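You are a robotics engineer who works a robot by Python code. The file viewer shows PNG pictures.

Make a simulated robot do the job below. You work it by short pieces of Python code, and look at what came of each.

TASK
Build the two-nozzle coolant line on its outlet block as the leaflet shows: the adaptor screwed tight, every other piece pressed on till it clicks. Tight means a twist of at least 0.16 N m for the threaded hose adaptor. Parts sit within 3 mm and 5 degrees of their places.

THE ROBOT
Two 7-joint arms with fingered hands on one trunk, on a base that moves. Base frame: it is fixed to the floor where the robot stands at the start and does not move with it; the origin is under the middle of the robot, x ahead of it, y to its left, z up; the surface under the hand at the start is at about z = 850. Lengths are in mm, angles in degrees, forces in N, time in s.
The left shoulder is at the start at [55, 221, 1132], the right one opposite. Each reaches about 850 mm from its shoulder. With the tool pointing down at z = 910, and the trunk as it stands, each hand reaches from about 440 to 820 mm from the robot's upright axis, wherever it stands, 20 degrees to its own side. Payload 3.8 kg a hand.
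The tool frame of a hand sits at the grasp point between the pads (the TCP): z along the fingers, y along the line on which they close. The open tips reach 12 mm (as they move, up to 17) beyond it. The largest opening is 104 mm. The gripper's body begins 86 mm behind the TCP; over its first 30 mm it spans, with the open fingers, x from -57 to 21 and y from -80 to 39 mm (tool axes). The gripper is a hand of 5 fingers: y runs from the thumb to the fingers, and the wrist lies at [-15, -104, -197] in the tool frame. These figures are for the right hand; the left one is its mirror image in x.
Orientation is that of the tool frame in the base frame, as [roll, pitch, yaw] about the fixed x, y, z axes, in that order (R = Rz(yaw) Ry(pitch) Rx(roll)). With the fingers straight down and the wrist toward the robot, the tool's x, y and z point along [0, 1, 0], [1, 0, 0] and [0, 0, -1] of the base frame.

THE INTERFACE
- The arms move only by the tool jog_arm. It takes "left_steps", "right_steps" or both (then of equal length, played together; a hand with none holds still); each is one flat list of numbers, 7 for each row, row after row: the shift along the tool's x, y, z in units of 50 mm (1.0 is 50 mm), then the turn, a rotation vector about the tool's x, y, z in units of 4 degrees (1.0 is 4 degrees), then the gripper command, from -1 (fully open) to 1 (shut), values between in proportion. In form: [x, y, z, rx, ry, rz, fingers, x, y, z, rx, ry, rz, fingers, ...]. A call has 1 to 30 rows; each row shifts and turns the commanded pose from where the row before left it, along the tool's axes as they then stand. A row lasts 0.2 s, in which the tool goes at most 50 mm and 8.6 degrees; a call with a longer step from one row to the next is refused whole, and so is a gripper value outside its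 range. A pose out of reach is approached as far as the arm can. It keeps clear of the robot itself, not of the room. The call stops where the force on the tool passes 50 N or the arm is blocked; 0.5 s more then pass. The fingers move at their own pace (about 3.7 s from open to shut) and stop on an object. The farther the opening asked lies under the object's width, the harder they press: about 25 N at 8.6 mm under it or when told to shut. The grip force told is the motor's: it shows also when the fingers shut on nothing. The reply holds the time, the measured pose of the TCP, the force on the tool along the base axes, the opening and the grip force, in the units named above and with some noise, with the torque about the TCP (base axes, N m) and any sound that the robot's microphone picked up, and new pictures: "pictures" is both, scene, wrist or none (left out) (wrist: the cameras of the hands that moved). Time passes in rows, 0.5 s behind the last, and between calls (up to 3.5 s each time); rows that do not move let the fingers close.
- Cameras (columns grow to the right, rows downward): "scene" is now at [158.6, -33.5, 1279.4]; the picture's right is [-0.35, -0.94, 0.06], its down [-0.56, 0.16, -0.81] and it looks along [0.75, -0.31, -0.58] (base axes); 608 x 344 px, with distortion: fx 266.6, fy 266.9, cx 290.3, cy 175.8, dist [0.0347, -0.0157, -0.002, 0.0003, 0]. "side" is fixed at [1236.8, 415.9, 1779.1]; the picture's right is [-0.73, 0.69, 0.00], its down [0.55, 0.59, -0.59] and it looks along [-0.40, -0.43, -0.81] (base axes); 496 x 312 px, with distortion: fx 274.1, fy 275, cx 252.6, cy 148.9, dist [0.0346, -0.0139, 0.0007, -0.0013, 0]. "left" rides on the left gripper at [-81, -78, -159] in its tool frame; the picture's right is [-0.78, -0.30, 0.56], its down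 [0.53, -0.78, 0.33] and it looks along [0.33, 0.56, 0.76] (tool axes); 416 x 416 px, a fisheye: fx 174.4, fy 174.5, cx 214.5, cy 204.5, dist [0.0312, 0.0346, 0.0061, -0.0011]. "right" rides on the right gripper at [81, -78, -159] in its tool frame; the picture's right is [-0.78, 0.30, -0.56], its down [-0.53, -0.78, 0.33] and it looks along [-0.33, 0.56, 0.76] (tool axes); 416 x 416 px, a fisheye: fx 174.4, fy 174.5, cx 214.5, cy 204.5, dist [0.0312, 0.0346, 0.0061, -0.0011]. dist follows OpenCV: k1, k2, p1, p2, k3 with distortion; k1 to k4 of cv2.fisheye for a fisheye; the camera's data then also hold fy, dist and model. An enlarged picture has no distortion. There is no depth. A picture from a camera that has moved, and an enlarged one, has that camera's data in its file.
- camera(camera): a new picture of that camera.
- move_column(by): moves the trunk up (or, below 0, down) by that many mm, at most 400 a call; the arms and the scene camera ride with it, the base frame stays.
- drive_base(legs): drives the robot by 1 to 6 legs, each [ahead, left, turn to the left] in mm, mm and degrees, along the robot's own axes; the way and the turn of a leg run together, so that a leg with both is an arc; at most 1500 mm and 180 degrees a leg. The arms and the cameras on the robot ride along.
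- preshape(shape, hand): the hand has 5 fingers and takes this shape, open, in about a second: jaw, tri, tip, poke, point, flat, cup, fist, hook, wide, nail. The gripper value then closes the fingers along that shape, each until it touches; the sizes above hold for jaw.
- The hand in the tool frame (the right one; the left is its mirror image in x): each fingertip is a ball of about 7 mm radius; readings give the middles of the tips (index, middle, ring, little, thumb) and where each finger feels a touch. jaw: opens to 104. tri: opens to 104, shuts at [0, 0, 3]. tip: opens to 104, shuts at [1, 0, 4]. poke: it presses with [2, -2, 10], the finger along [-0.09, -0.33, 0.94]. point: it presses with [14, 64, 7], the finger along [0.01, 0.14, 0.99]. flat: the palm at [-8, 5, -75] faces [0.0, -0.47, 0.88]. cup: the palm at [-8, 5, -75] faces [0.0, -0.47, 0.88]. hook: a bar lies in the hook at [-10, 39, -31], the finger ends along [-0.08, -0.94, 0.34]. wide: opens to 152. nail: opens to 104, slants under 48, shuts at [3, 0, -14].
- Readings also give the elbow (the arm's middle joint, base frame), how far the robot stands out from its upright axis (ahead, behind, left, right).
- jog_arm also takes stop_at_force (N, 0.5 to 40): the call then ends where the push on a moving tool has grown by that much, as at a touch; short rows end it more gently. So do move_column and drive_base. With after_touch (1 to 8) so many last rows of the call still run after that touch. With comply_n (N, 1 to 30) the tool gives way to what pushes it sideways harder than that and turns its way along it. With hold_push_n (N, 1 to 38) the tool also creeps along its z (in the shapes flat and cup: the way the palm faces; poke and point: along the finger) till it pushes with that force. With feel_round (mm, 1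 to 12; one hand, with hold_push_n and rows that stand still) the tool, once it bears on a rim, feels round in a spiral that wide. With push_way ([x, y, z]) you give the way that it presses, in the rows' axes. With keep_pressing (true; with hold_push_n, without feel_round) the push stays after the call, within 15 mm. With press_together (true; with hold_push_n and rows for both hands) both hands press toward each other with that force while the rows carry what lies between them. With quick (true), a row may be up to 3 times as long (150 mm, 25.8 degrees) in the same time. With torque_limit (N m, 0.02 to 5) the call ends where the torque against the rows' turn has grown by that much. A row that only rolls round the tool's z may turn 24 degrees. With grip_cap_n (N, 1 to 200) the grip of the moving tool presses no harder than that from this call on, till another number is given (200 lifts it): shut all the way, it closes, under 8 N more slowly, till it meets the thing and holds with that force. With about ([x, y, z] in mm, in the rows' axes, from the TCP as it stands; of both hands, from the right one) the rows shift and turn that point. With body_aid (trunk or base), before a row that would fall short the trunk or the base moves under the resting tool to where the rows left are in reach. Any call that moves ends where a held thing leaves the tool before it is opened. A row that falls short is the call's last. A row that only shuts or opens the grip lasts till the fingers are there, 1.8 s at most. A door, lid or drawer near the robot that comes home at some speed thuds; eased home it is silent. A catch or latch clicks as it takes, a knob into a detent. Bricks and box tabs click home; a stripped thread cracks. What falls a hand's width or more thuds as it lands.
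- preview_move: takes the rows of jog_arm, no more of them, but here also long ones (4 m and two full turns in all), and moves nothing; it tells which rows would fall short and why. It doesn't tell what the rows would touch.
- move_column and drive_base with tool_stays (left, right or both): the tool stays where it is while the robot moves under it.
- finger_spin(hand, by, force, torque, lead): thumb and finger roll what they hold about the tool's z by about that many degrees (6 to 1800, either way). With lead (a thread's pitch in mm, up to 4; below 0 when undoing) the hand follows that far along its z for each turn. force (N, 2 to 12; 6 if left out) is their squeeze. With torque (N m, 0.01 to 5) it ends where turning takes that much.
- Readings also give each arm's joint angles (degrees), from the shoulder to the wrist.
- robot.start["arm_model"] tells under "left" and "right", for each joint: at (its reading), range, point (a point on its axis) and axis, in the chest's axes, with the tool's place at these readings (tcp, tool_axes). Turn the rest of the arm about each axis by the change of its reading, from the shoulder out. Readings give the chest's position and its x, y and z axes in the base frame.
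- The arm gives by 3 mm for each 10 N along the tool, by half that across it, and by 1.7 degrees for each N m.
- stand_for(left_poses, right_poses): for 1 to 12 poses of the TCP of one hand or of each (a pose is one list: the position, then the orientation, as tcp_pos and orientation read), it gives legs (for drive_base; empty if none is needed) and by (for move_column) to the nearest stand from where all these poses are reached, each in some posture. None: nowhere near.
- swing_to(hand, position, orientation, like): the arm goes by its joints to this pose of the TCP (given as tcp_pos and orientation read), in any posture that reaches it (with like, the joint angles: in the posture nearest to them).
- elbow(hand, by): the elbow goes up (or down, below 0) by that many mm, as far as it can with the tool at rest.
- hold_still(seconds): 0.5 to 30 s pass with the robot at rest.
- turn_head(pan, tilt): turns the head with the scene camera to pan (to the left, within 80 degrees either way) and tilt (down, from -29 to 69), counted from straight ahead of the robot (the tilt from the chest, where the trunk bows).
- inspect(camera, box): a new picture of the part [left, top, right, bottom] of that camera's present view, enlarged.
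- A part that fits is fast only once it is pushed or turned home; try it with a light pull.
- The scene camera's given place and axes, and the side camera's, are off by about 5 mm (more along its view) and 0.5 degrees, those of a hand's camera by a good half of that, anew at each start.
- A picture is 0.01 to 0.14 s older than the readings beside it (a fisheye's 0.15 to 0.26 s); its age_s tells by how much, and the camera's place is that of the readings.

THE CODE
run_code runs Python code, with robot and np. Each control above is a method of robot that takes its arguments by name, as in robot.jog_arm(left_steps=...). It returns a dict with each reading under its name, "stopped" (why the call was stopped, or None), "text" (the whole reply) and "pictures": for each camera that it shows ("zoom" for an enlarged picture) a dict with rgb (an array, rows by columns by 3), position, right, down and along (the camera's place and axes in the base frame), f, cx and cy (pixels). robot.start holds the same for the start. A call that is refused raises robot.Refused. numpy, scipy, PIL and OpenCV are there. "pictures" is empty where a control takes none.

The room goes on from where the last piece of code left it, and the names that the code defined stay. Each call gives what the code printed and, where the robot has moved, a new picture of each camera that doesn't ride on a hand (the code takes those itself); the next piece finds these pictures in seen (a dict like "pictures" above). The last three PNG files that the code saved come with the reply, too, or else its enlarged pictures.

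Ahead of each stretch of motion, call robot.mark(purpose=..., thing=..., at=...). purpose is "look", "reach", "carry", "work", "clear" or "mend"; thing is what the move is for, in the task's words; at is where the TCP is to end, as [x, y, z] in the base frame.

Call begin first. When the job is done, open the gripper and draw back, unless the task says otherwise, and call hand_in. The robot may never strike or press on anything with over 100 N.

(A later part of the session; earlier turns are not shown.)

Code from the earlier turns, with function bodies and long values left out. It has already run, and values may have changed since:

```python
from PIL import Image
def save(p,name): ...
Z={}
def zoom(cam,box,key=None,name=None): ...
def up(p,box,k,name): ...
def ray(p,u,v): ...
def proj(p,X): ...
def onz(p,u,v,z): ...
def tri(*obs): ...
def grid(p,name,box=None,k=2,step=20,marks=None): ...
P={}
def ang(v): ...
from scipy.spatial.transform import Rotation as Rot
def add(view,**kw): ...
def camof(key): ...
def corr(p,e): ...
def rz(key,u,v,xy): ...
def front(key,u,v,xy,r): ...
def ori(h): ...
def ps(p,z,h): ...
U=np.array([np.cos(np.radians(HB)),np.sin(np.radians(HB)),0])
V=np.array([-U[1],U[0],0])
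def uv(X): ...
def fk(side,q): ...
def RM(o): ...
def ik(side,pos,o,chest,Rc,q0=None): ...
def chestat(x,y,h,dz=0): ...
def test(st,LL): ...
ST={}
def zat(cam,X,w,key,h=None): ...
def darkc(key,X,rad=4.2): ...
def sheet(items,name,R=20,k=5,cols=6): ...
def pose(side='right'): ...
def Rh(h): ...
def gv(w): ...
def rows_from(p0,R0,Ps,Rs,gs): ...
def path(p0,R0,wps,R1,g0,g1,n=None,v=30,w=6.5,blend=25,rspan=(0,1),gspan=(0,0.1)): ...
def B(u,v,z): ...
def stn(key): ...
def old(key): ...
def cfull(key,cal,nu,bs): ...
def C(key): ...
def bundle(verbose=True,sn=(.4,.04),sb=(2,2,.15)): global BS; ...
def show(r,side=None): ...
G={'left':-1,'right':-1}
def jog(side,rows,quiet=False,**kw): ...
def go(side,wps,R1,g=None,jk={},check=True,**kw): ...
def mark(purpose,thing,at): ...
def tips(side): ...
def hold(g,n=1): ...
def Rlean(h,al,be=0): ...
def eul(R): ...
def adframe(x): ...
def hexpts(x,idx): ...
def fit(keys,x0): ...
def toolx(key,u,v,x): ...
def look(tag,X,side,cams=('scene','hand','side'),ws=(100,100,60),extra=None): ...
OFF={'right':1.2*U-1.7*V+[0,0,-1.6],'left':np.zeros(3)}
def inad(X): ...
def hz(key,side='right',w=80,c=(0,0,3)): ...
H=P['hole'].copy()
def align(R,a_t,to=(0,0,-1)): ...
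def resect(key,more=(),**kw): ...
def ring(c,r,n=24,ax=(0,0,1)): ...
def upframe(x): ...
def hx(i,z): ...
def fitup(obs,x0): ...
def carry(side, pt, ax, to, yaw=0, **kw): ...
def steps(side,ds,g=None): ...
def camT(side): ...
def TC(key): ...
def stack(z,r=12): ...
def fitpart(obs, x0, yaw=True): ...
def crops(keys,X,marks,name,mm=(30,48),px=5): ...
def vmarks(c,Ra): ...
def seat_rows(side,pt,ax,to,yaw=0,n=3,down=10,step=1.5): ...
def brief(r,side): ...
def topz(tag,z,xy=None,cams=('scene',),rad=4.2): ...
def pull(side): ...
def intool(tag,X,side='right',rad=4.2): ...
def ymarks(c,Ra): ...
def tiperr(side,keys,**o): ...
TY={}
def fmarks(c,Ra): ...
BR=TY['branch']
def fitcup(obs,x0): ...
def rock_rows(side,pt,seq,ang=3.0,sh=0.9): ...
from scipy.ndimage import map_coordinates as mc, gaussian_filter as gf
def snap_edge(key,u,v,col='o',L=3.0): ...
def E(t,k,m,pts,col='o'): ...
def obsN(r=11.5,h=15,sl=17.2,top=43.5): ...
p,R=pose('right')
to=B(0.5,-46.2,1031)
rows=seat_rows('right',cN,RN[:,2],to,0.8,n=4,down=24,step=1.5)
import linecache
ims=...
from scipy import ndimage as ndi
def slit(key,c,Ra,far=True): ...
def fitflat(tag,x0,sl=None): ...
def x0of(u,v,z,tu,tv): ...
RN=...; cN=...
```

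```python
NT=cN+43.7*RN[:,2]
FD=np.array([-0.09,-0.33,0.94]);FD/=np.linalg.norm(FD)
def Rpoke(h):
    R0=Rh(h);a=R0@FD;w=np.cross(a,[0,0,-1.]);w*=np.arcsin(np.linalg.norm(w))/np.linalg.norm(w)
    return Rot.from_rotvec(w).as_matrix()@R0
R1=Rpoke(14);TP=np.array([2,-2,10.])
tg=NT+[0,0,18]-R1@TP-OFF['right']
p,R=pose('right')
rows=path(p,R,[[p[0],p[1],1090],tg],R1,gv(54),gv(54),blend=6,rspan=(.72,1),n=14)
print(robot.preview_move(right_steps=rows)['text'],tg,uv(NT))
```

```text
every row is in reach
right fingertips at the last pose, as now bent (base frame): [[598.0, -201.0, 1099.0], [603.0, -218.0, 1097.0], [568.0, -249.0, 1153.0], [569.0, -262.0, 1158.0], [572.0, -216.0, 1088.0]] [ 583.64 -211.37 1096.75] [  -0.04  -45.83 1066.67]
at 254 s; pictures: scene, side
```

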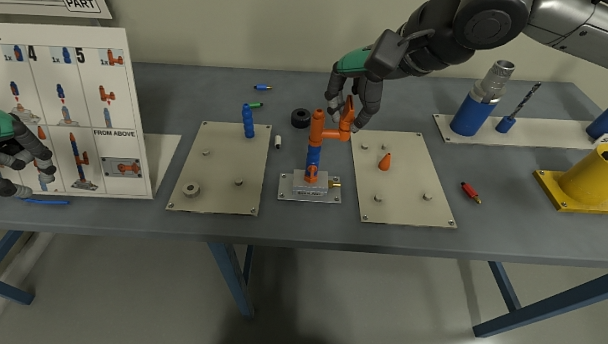

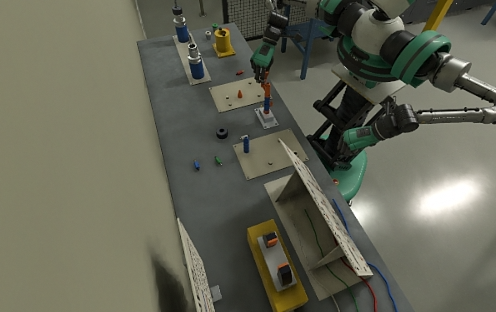

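```python
tg=NT+[0,0,30]-R1@TP-OFF['right']
mark('reach','flat nozzle',tg-[0,0,30])
jog('right',steps('right',[[-0.5,0.2,1.5],[0,0,0]],g=gv(54)),quiet=True);brief(ST,'right');print(ST['right_finger_gap'])
if ST['right_finger_gap']<48: jog('right',hold(gv(54),1),quiet=True)
p,R=pose('right')
r=go('right',[[p[0],p[1],1092],tg],R1,blend=6,rspan=(.68,1),n=12)
if not r['stopped']: show(robot.preshape(shape='poke',hand='right'),'right');G['right']=-1
p,R=pose('right')
look(61,NT+[0,0,8],'right',ws=(170,130,70),extra=[p+R@TP+OFF['right'],NT])
```

```text
{'tcp_pos': [582.5, -207.9, 1034.7], 'ft_force': [-0.1, -0.3, -0.3], 'mean force': [0.51, 1.66, 3.96], 'gripper_force': 0.1, 'heard': 'snap'}
24.1
t: 258.6
right_tcp_pos: [583.4, -213.7, 1110.2]
right_orientation: [161.0, -5.0, 105.1]
right_ft_force: [-0.1, 0.1, 1.2]
right_wrist_torque: [0.01, 0.0, 0.0]
right_finger_gap: 52.9
right_gripper_force: 0.1
right_fingertips: [[8.5, 33.6, 3.4], [-8.9, 32.2, 3.4], [-25.0, -7.5, -54.7], [-37.6, -8.9, -62.5], [0.0, -35.4, 3.8]]
right_joint angles: [84.1, 81.0, -59.9, 135.4, 74.3, -54.3, 38.7]
right_elbow: [189.8, -490.2, 1176.2]
right joints allow a turn about the tool's z of: [130.0, -200.0]
chest position: [167.0, 29.2, 1181.1]
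t: 260.2
right_tcp_pos: [583.3, -213.4, 1110.1]
right_orientation: [161.1, -5.1, 105.1]
right_ft_force: [-1.0, 0.9, 0.7]
right_wrist_torque: [0.03, 0.0, 0.03]
right_finger_gap: 0.0
right_gripper_force: 0.0
right_fingertips: [[2.0, 2.7, 3.0], [-8.3, -2.9, -42.3], [-24.4, -7.4, -49.0], [-37.5, -8.1, -57.6], [11.4, 1.6, -39.0]]
right_joint angles: [84.1, 81.0, -59.9, 135.4, 74.3, -54.3, 38.7]
right_elbow: [189.8, -490.2, 1176.2]
chest position: [167.0, 29.2, 1181.1]
at 260 s; pictures: scene, side, a.png, b.png, c.png
```

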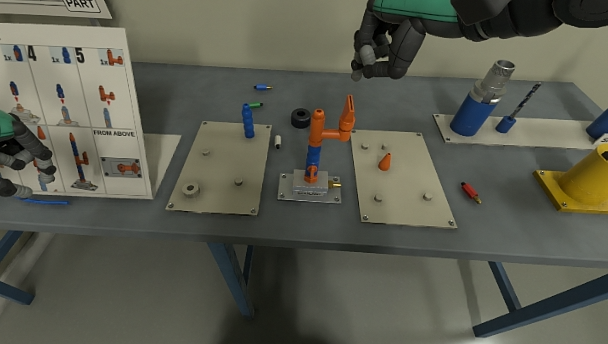

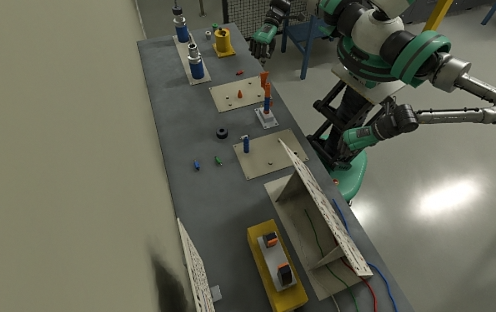

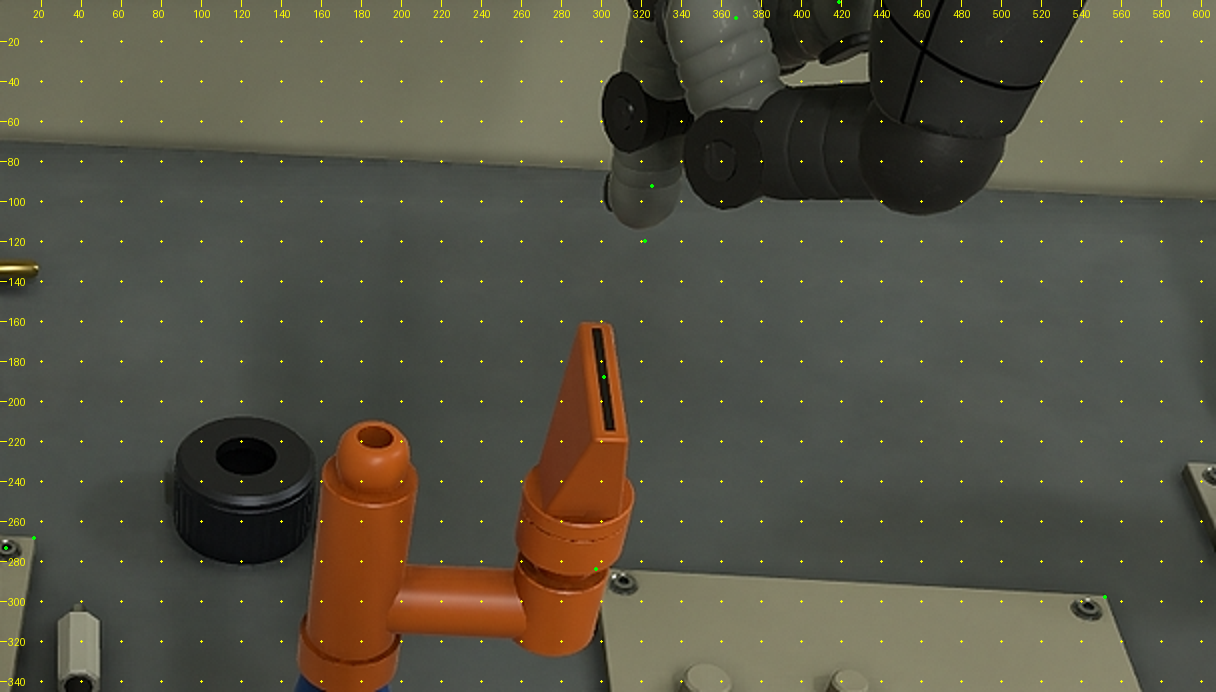

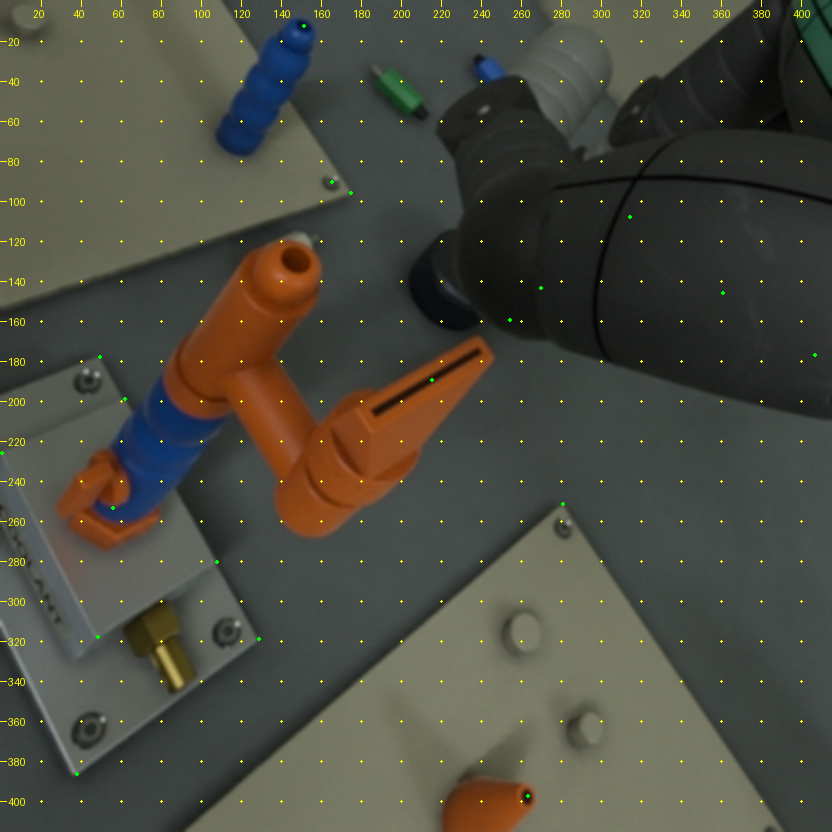

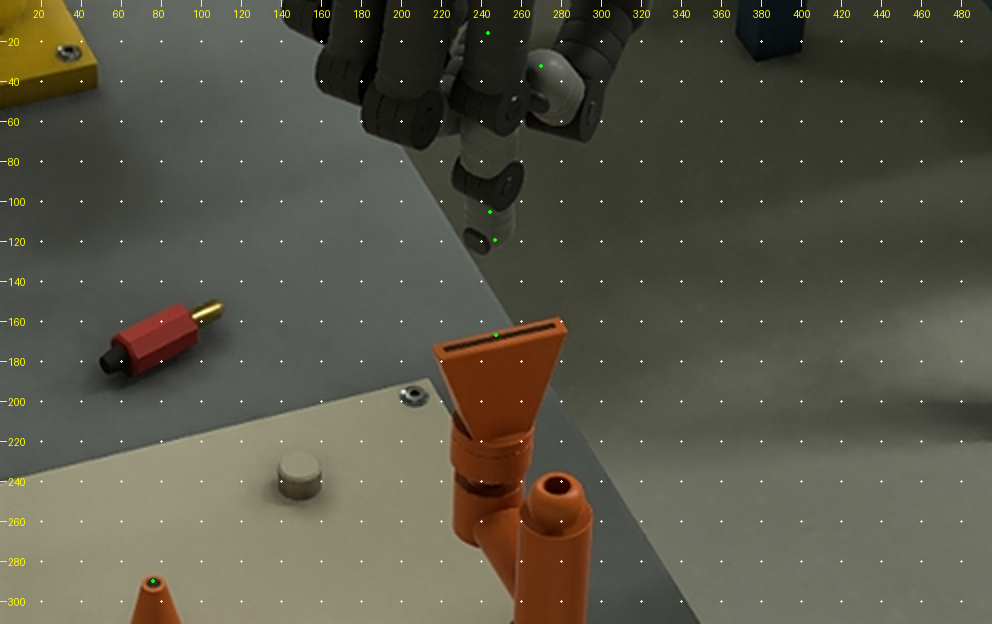

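```python
ST.pop('heard',None)
zat('scene',NT+[0,0,20],100,'s61_b');zat('side',NT+[0,0,15],45,'d_61b')
grid(Z['s61_b'],'a.png',box=(230,40,390,300),k=4,step=10);grid(Z['d_61b'],'b.png',box=(180,50,320,290),k=4,step=10)
X,e=tri((C('s61_a'),321,97),(C('d_61'),244,112));print(uv(X),e,uv(tips('right')[0]))
print(proj(C('s61_b'),X),proj(C('d_61b'),X))
cN,RN=fitflat(61,x0of(.8,-46.2,1023,-1.2,.5))
```

```text
[   3.49  -45.92 1105.54] [0.32412702359212675, 0.32412702359187956] [   2.53  -47.13 1108.32]
[320.2   89.98] [239.98 103.42]
code111:9: RuntimeWarning: Mean of empty slice.
  pts=np.array(pts);m=pts.mean(0)
numpy/_core/_methods.py:144: RuntimeWarning: invalid value encountered in scalar divide
  ret = ret.dtype.type(ret / rcount)
Traceback (most recent call last):
  File "code114", line 6, in <module>
    cN,RN=fitflat(61,x0of(.8,-46.2,1023,-1.2,.5))
          ~~~~~~~^^^^^^^^^^^^^^^^^^^^^^^^^^^^^^^^
  File "code111", line 18, in fitflat
    a,b=slit(ks,c,Ra);o=[('p',ks,[17,0,43.7],*a),('p',ks,[-17,0,43.7],*b),('p',kd,[-17,0,43.7],*slit(kd,c,Ra,False)[0])]
                                                                                                ~~~~^^^^^^^^^^^^^^^
  File "code111", line 13, in slit
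    t=np.arange(0,90,.1);pr=mc(o,[m[1]+s*t*d[1],m[0]+s*t*d[0]],order=1);i=np.argmax(pr>(22 if far else 50));top=pr[i:i+25].max();i=np.argmax(pr>(top+pr[:5].mean())/2);out.append(m+s*t[i]*d)
                                  ~^^^
IndexError: invalid index to scalar variable.
at 260 s; pictures: a.png, b.png
```

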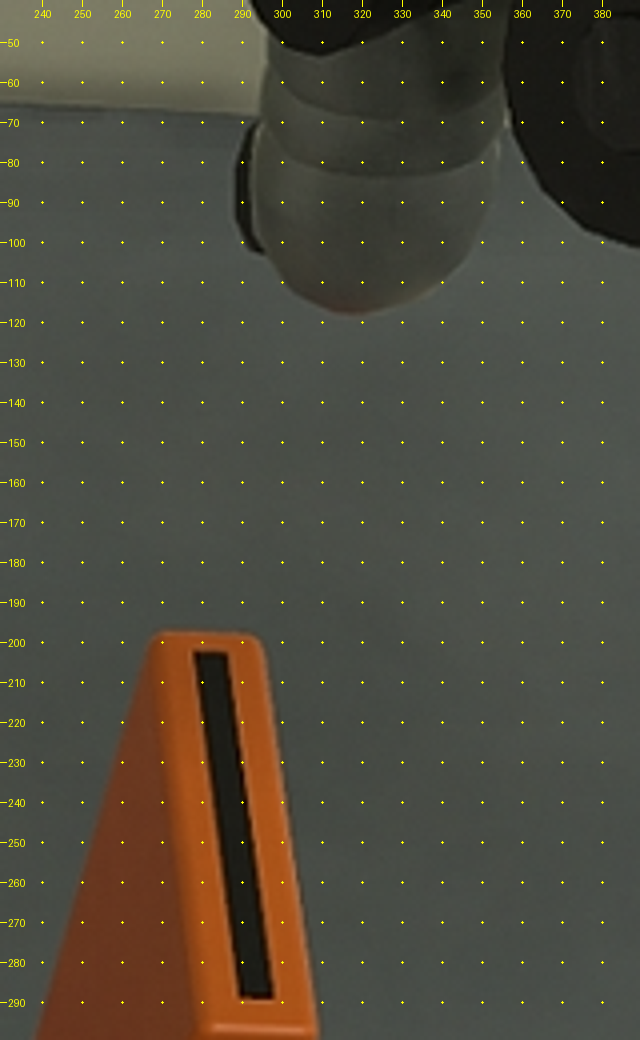

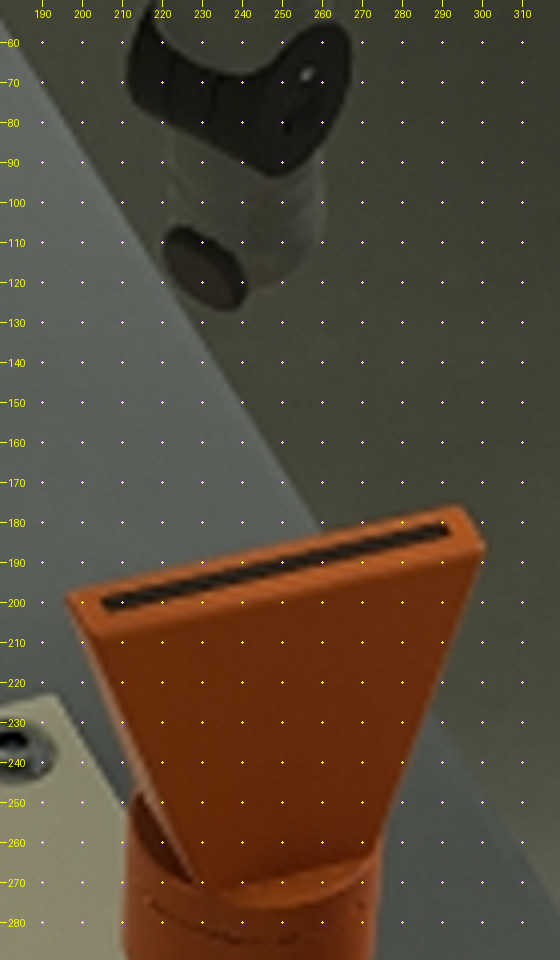

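```python
X,e=tri((C('s61_b'),321,89),(C('d_61b'),240,103))
a,_=tri((C('s61_b'),282,202.5),(C('d_61b'),204.5,200.5));b,_=tri((C('s61_b'),293.5,289),(C('d_61b'),291.5,181.5));NT=(a+b)/2;print(uv(X),uv(a),uv(b),uv(NT))
p,R=pose('right')
mark('work','flat nozzle',p+(B(0,-46.3,1067)-X))
go('right',[p+(B(0,-46.3,NT[2]+8.5)-X)],R,n=5,jk=dict(quiet=True))
way=R.T@(np.array([0,0,-1.])-0.07*V);way=[float(x) for x in way/np.linalg.norm(way)]
def ntop(tag):
    k='s%s_t'%tag;zat('scene',B(0,-30,1050),100,k);c,Ra=upframe(x0of(.5,-47,1020,0,0))
    try:
        a,b=slit(k,c,Ra);o,d=ray(C(k),*a);o2,d2=ray(C(k),*b)
        A=o+d*((17.4-uv(o)[0])/(d@U));Bb=o2+d2*((-16.6-uv(o2)[0])/(d2@U));print('  nozzle top',uv((A+Bb)/2),' main',uv(onz(C(k),*darkc(k,TY['main']),1048.6)))
    except Exception as ex: print('  ?',ex)
ntop(62)
for i,F in enumerate((8,14,19)):
    r=jog('right',hold(-1,5),hold_push_n=F,push_way=way,quiet=True);brief(r,'right');print('  ',r['right_wrist_torque'],r.get('right_touch'),r['right_fingertips'][0]);ntop(63+i)
    if 'snap' in r['text'] or r['stopped'] or np.hypot(*r['right_ft_force'][:2])>3.5 or r['right_ft_force'][2]<F*.5: break
look(66,NT+[0,0,-12],'right',ws=(130,130,55))
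```

```text
[   3.49  -46.   1105.74] [  16.57  -45.45 1067.04] [ -17.88  -45.44 1066.13] [  -0.66  -45.45 1066.59]
  nozzle top [   0.4   -47.72 1059.86]  main [  -0.1    -0.11 1048.6 ]
{'tcp_pos': [579.6, -210.8, 1076.7], 'ft_force': [0.8, -0.1, 8.6], 'mean force': [0.25, -0.17, 6.32], 'gripper_force': 0.0}
   [0.0, -0.06, -0.01] [[-1.6, 4.4, 9.9], None, None, None, None] [1.8, 1.6, 4.2]
  nozzle top [   0.4   -47.72 1058.54]  main [  -0.34   -1.02 1048.6 ]
{'tcp_pos': [579.8, -210.5, 1075.4], 'ft_force': [0.8, -0.8, 13.0], 'mean force': [0.61, -0.45, 11.23], 'gripper_force': 0.0}
   [0.0, -0.04, -0.01] [[-1.4, 3.3, 10.6], None, None, None, None] [2.6, 0.9, 2.6]
  nozzle top [   0.4   -48.85 1056.79]  main [  -0.47   -1.53 1048.6 ]
{'tcp_pos': [580.6, -213.1, 1069.2], 'ft_force': [1.4, -1.4, 17.6], 'mean force': [1.21, -0.95, 15.37], 'gripper_force': 0.1, 'heard': 'snap'}
   [0.05, -0.11, 0.0] [[1.0, 2.9, 10.3], None, None, None, None] [1.6, 0.0, 4.1]
  nozzle top [   0.4   -48.84 1056.17]  main [  -0.65   -1.75 1048.6 ]
at 266 s; pictures: scene, side, a.png, b.png, c.png
```

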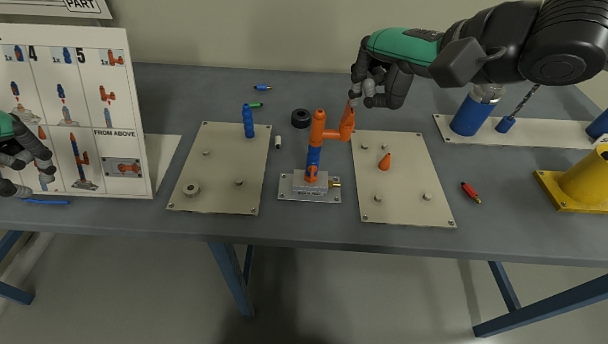

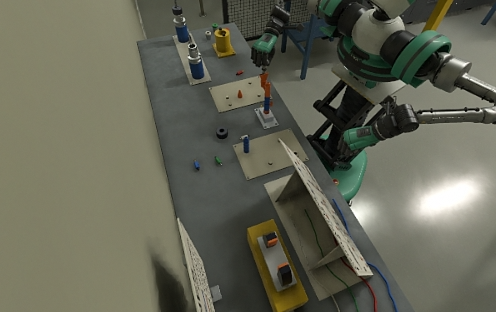

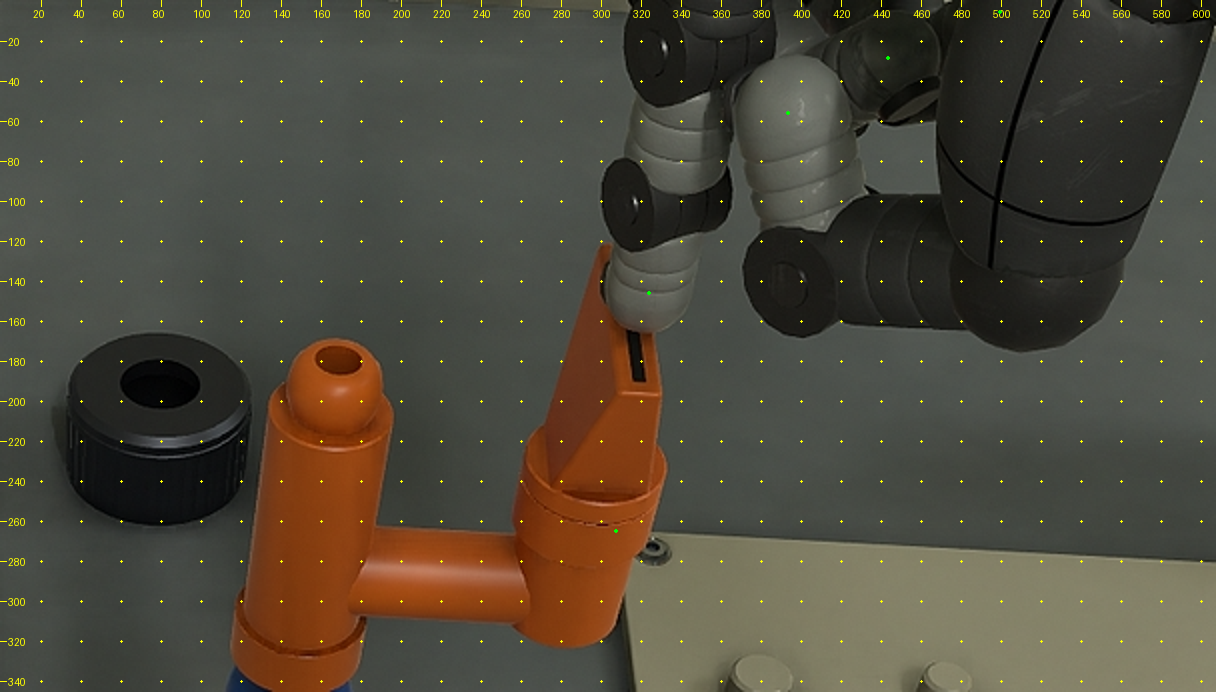

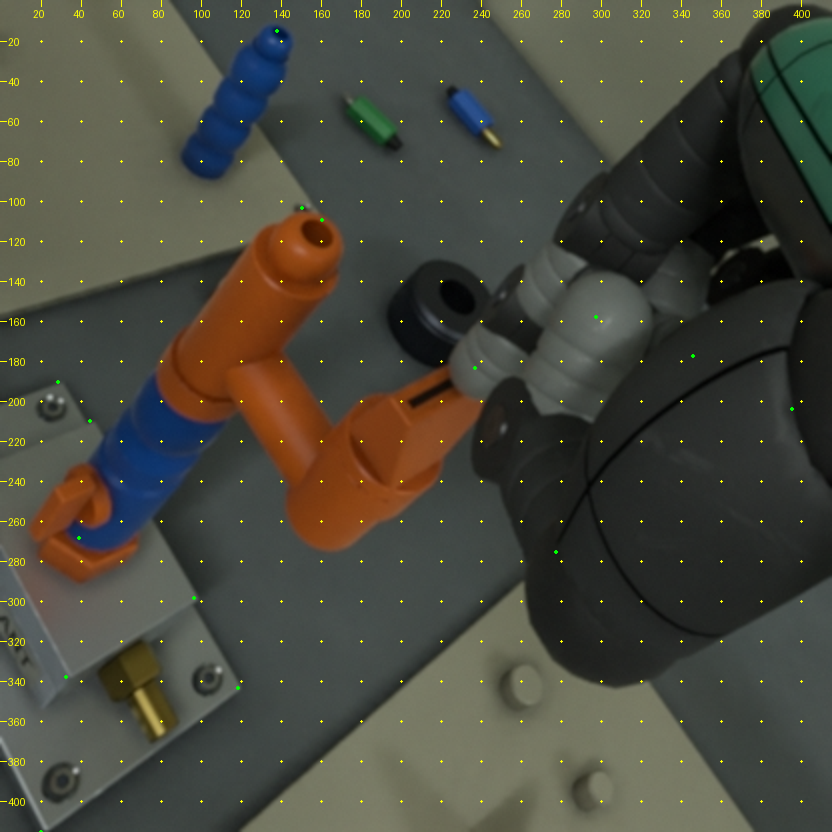

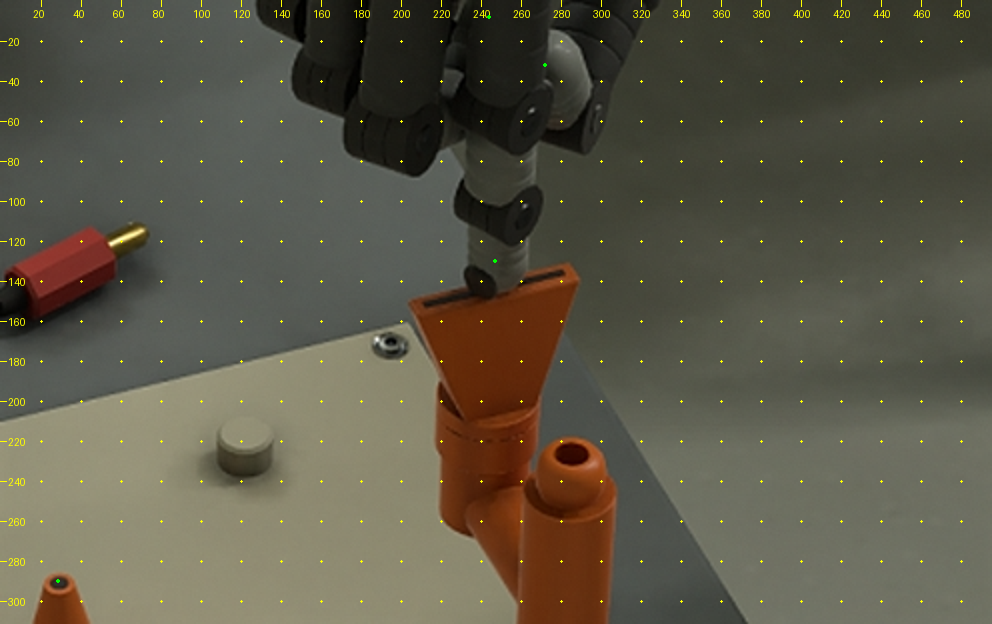

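```python
ST.pop('heard',None)
RD=P['round'].copy();p,R=pose('right');R1=Rh(15)
tg=np.array([RD[0],RD[1],935])-OFF['right']-R1@np.array([0,2.0,0])
mark('clear','flat nozzle',tg)
r=go('right',[p+[0,0,55]+2*V,[tg[0],tg[1],1115],tg],R1,blend=40,rspan=(.2,.9))
if not r['stopped']: show(robot.preshape(shape='tri',hand='right'),'right');G['right']=-1
print({k:ST[k] for k in ST if k.startswith(('left_t','left_o','left_j','left_e','trunk'))})
print([ (j.get('range')) for j in robot.start['arm_model']['left']['joints']] if 'joints' in robot.start['arm_model']['left'] else robot.start['arm_model']['left'])
look(67,B(0,-20,1020),'right',cams=('scene','left','side'),ws=(150,70,55))
```

```text
t: 269.5
right_tcp_pos: [597.7, -346.3, 929.3]
right_orientation: [-179.1, -0.3, 105.0]
right_ft_force: [-0.1, 0.7, 0.1]
right_wrist_torque: [-0.02, -0.05, 0.0]
right_finger_gap: 0.0
right_gripper_force: 0.0
right_fingertips: [[1.6, 0.0, 4.1], [-9.3, -3.1, -47.4], [-24.5, -5.9, -54.9], [-36.4, -7.9, -60.9], [6.0, -2.8, -40.7]]
right_joint angles: [66.3, 80.4, -66.0, 113.8, 77.9, -50.9, 9.7]
right_elbow: [185.7, -486.3, 1150.5]
right joints allow a turn about the tool's z of: [160.0, -170.0]
chest position: [167.9, 30.0, 1181.2]
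t: 270.4
right_tcp_pos: [597.7, -346.2, 929.7]
right_orientation: [-179.2, -0.3, 105.0]
right_ft_force: [0.2, 0.7, 0.7]
right_wrist_torque: [0.0, 0.0, 0.0]
right_finger_gap: 92.6
right_gripper_force: 0.1
right_fingertips: [[5.9, 55.0, 3.7], [-7.3, 51.2, 4.9], [-24.5, -5.9, -54.9], [-37.1, -9.1, -60.4], [-0.2, -55.6, 1.7]]
right_joint angles: [66.3, 80.5, -66.0, 113.9, 77.9, -50.9, 9.7]
right_elbow: [185.7, -486.3, 1150.5]
chest position: [167.9, 30.0, 1181.2]
{'left_tcp_pos': [620.1, 237.9, 1011.3], 'left_orientation': [179.9, 0.1, 39.8], 'left_joint angles': [40.2, 98.8, -31.3, 127.1, 103.7, -51.2, -10.3], 'left_elbow': [298.4, 524.1, 1214.3], 'trunk travel left (down, up)': [-253.0, 203.0], 'left_touch': [[-1.7, 14.5, 4.2], None, None, None, [-1.2, -15.5, 1.7]]}
{'at': [99.51, 29.69, -47.77, 102.42, 61.19, -115.17, 54.27], 'range': [[-66.0, 170.0], [-23.0, 147.0], [-147.0, 147.0], [2.0, 144.0], [-164.0, 164.0], [-115.0, 115.0], [-172.0, 172.0]], 'point': [[39.7, 152.1, 0.2], [39.7, 221.2, 0.2], [114.8, 264.6, 12.8], [297.3, 346.8, 63.6], [330.0, 279.9, 143.3], [343.5, 116.0, 294.0], [383.1, 116.0, 255.8]], 'axis': [[0.0, -1.0, 0.0001], [-0.1655, 0.0001, 0.9862], [-0.8567, -0.4953, -0.1437], [0.4509, -0.5839, -0.6751], [-0.0603, 0.7347, -0.6757], [-0.5631, -0.584, -0.5847], [-0.7203, 0.0, 0.6937]], 'slides': [False, False, False, False, False, False, False], 'tcp': [477.7, 101.0, 115.7], 'tool_axes': [[0.0, 1.0, 0.0], [0.9875, 0.0001, 0.1578], [0.1578, 0.0, -0.9875]]}
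at 271 s; pictures: scene, side, a.png, b.png, c.png
```

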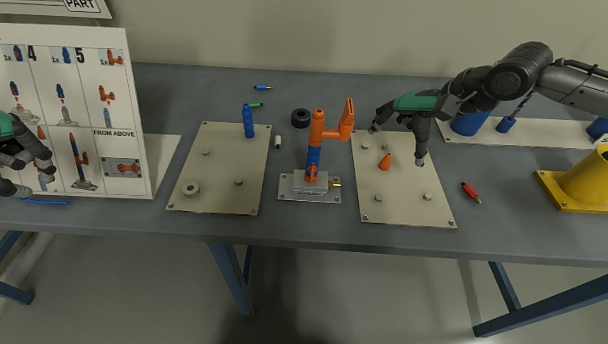

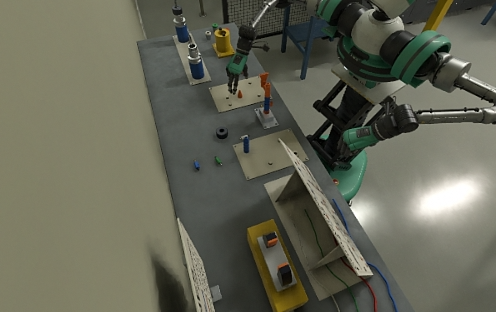

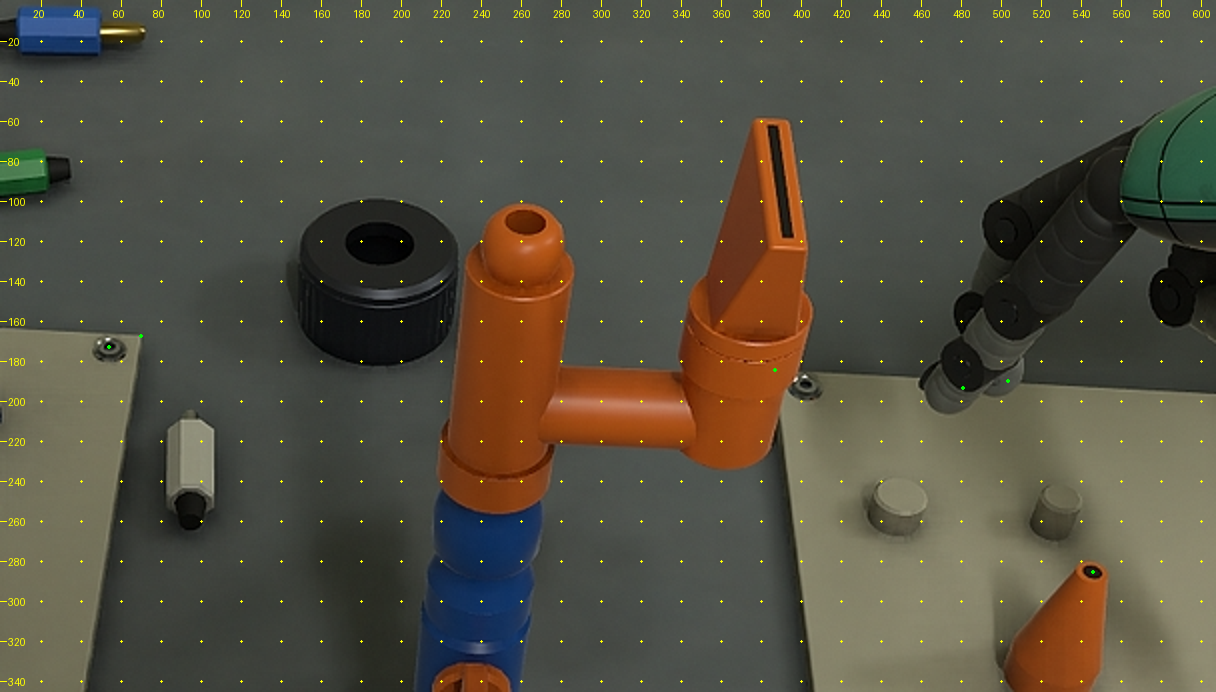

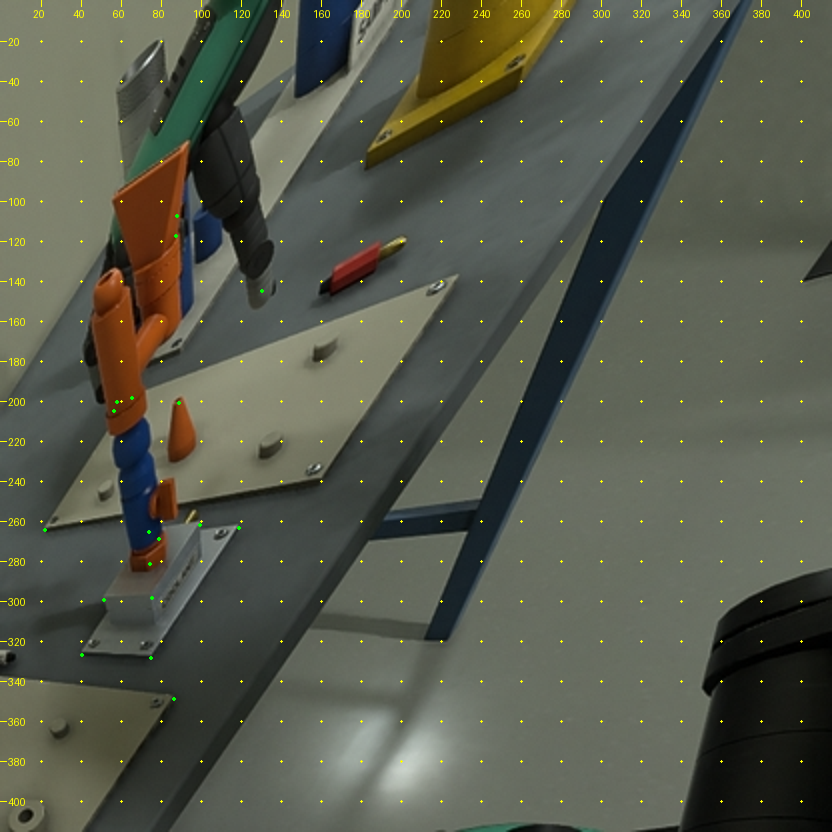

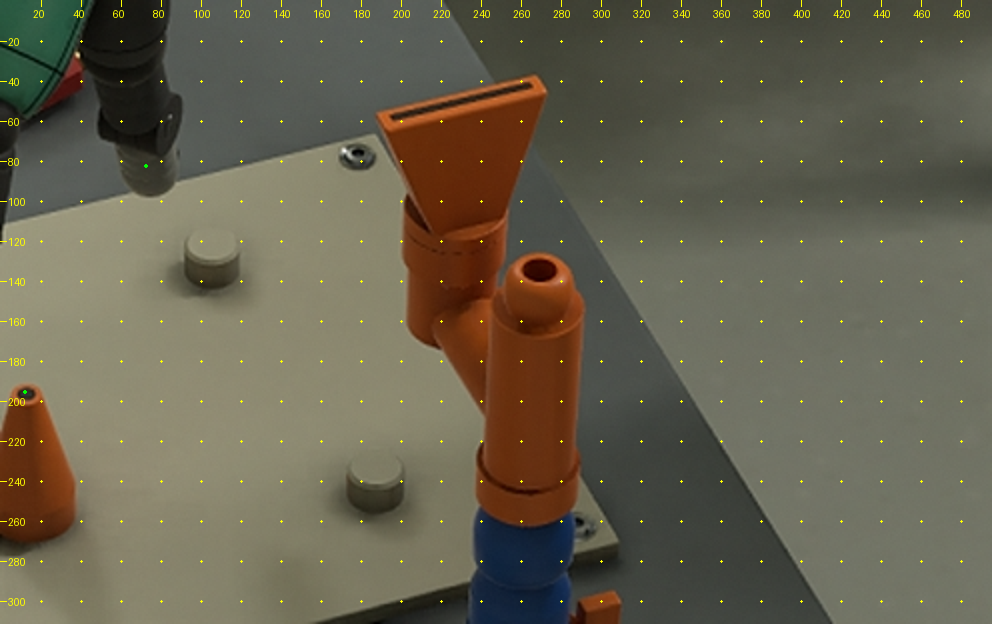

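```python
a,_=tri((C('s67_a'),385.7,62),(C('d_67'),194.5,58.3));b,_=tri((C('s67_a'),393.5,117.5),(C('d_67'),265,41.8));print('flat',uv(a),uv(b),uv((a+b)/2),ang(a-b))
M,e=tri((C('s67_a'),*darkc('s67_a',TY['main'])),(C('d_67'),*darkc('d_67',TY['main'])));print('main',uv(M),e)
LH=P['long'].copy()
zat('scene',LH+[0,0,-40],100,'s67_l');zat('side',LH+[0,0,-40],50,'d_67l')
c1,c2=darkc('s67_l',LH),darkc('d_67l',LH);print(c1,c2,proj(C('s67_l'),LH),proj(C('d_67l'),LH))
if c1 and c2: print(tri((C('s67_l'),*c1),(C('d_67l'),*c2)),LH)
mk=[LH]+ring([LH[0],LH[1],852.6],11.5)+ring([LH[0],LH[1],913.5],10)
grid(Z['s67_l'],'a.png',marks=proj(C('s67_l'),mk));grid(Z['d_67l'],'b.png',marks=proj(C('d_67l'),mk))
ch=np.array(ST['chest position']);Rc=np.array(ST['chest axes']).T;print(ST['chest axes'])
for pos,h in (([LH[0],LH[1],918],-35),([LH[0],LH[1],985],-35),([H[0],H[1],1125],-40),([H[0],H[1],1100],-40),([H[0],H[1],1100],-55)):
    q,e,m=ik('left',pos,[180,0,90+h],ch,Rc,ST['left_joint angles']);pts=fk('left',q)[2];print(np.round(q),round(e,2),round(m),[np.round(uv(ch+Rc@np.array(x))) for x in pts][3:])
p,R=pose('left');tg=np.array([LH[0],LH[1],975])-Rh(-35)@np.array([0,2.,0])
print(robot.preview_move(left_steps=path(p,R,[B(-50,215,1010),tg+[0,0,30],tg,tg-[0,0,58]],Rh(-35),0,0,blend=60,rspan=(0,.7)))['text'])
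```

```text
flat [  17.17  -45.97 1061.07] [ -17.05  -45.94 1060.82] [   0.06  -45.95 1060.94] -22.86066017086345
main [  -0.67    0.17 1048.64] [0.41938909514324657, 0.41938909514326056]
(np.float64(292.74122807017545), np.float64(84.68859649122807)) (np.float64(246.46443514644352), np.float64(96.2928870292887)) [292.22  84.61] [245.71  94.92]
(array([798.74, -85.09, 943.72]), [0.35889803371976714, 0.35889803371966283]) [798.68 -85.2  944.05]
[[0.979, -0.1719, -0.1097], [0.173, 0.9849, 0.0], [0.108, -0.019, 0.994]]
[ 75.  16. -66.  69.  50. -64.  25.] 0.03 39 [array([-233.,  350., 1082.]), array([-131.,  312., 1084.]), array([  51.,  187., 1115.]), array([  83.,  180., 1071.])]
[ 88.  18. -76.  71.  62. -65.  28.] 0.0 41 [array([-224.,  364., 1143.]), array([-124.,  323., 1151.]), array([  51.,  187., 1182.]), array([  83.,  180., 1138.])]
[115.  15. -85.  96.  79. -75.  55.] 0.01 38 [array([-229.,  342., 1271.]), array([-169.,  254., 1294.]), array([ -95.,   45., 1322.]), array([ -64.,   35., 1278.])]
[112.  15. -86.  98.  76. -74.  57.] 0.01 38 [array([-226.,  345., 1257.]), array([-166.,  256., 1275.]), array([ -95.,   45., 1297.]), array([ -64.,   35., 1253.])]
[107.  17. -82.  97.  79. -70.  38.] 0.0 40 [array([-225.,  357., 1234.]), array([-161.,  273., 1258.]), array([ -80.,   68., 1297.]), array([ -52.,   51., 1253.])]
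every row is in reach
left fingertips at the last pose, as now bent (base frame): [[806.0, -92.0, 913.0], [798.0, -74.0, 964.0], [804.0, -60.0, 972.0], [810.0, -50.0, 979.0], [784.0, -75.0, 914.0]]
at 271 s; pictures: scene, side, a.png, b.png
```

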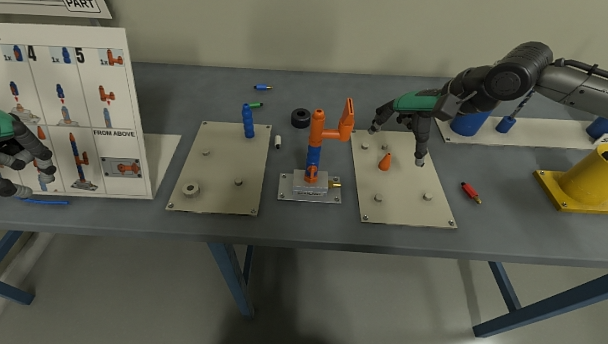

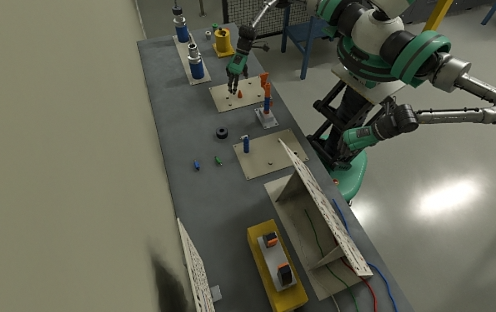

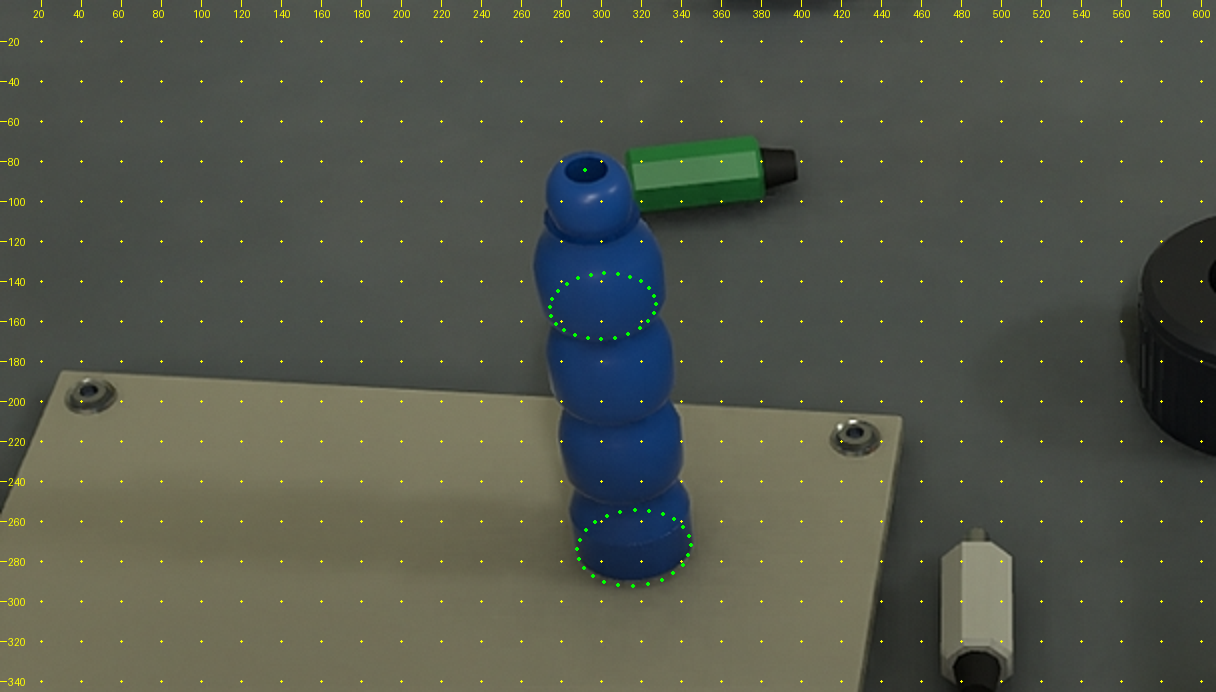

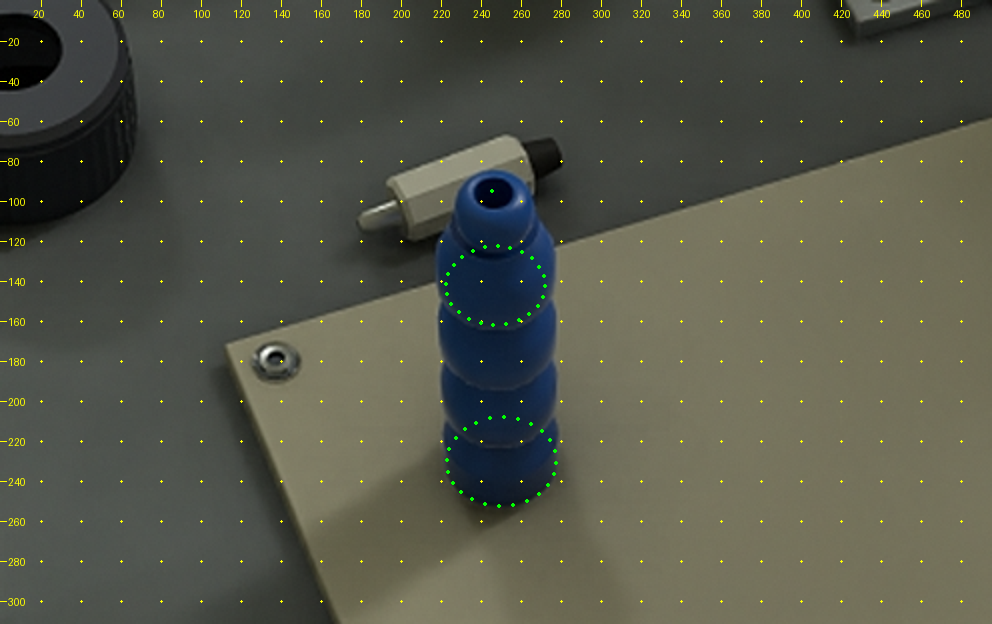

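```python
LH=np.array([798.7,-85.15,943.9])
mark('reach','long hose',[LH[0],LH[1],918])
show(robot.preshape(shape='tri',hand='left'),'left');G['left']=-1
p,R=pose('left');R1=Rh(-35);tg=np.array([LH[0],LH[1],968])-R1@np.array([0,2.,0])
r=go('left',[B(-60,215,1010),tg+[0,0,35],tg],R1,g=gv(52),gspan=(0,.3),blend=60,rspan=(0,.7))
look(68,LH+[0,0,5],'left',ws=(100,110,50))
```

```text
t: 271.5
left_tcp_pos: [620.1, 237.9, 1011.3]
left_orientation: [179.9, 0.1, 39.8]
left_ft_force: [-0.6, 0.0, -0.2]
left_wrist_torque: [0.0, 0.01, -0.01]
left_finger_gap: 100.4
left_gripper_force: 0.0
left_fingertips: [[-7.2, 57.0, 2.6], [8.8, 55.9, 3.8], [25.2, -6.7, -54.5], [36.3, -8.2, -61.7], [0.3, -58.9, 2.5]]
left_joint angles: [40.2, 98.8, -31.3, 127.1, 103.7, -51.2, -10.3]
left_elbow: [298.4, 524.1, 1214.3]
chest position: [167.9, 30.0, 1181.2]
t: 275.8
left_tcp_pos: [795.2, -84.6, 967.5]
left_orientation: [179.8, -0.2, 55.0]
left_ft_force: [-0.3, 0.1, -0.1]
left_wrist_torque: [0.02, 0.03, -0.04]
left_finger_gap: 51.4
left_gripper_force: 0.1
left_fingertips: [[-9.1, 32.1, 4.5], [8.1, 32.1, 3.4], [25.2, -6.7, -54.5], [35.5, -7.5, -61.3], [0.3, -34.2, 2.7]]
left_joint angles: [73.0, 13.7, -55.5, 72.3, 44.7, -73.2, 21.3]
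left_elbow: [518.6, 239.4, 1077.7]
left joints allow a turn about the tool's z of: [60.0, -80.0]
chest position: [167.4, 29.9, 1181.6]
at 276 s; pictures: scene, side, a.png, b.png, c.png
```

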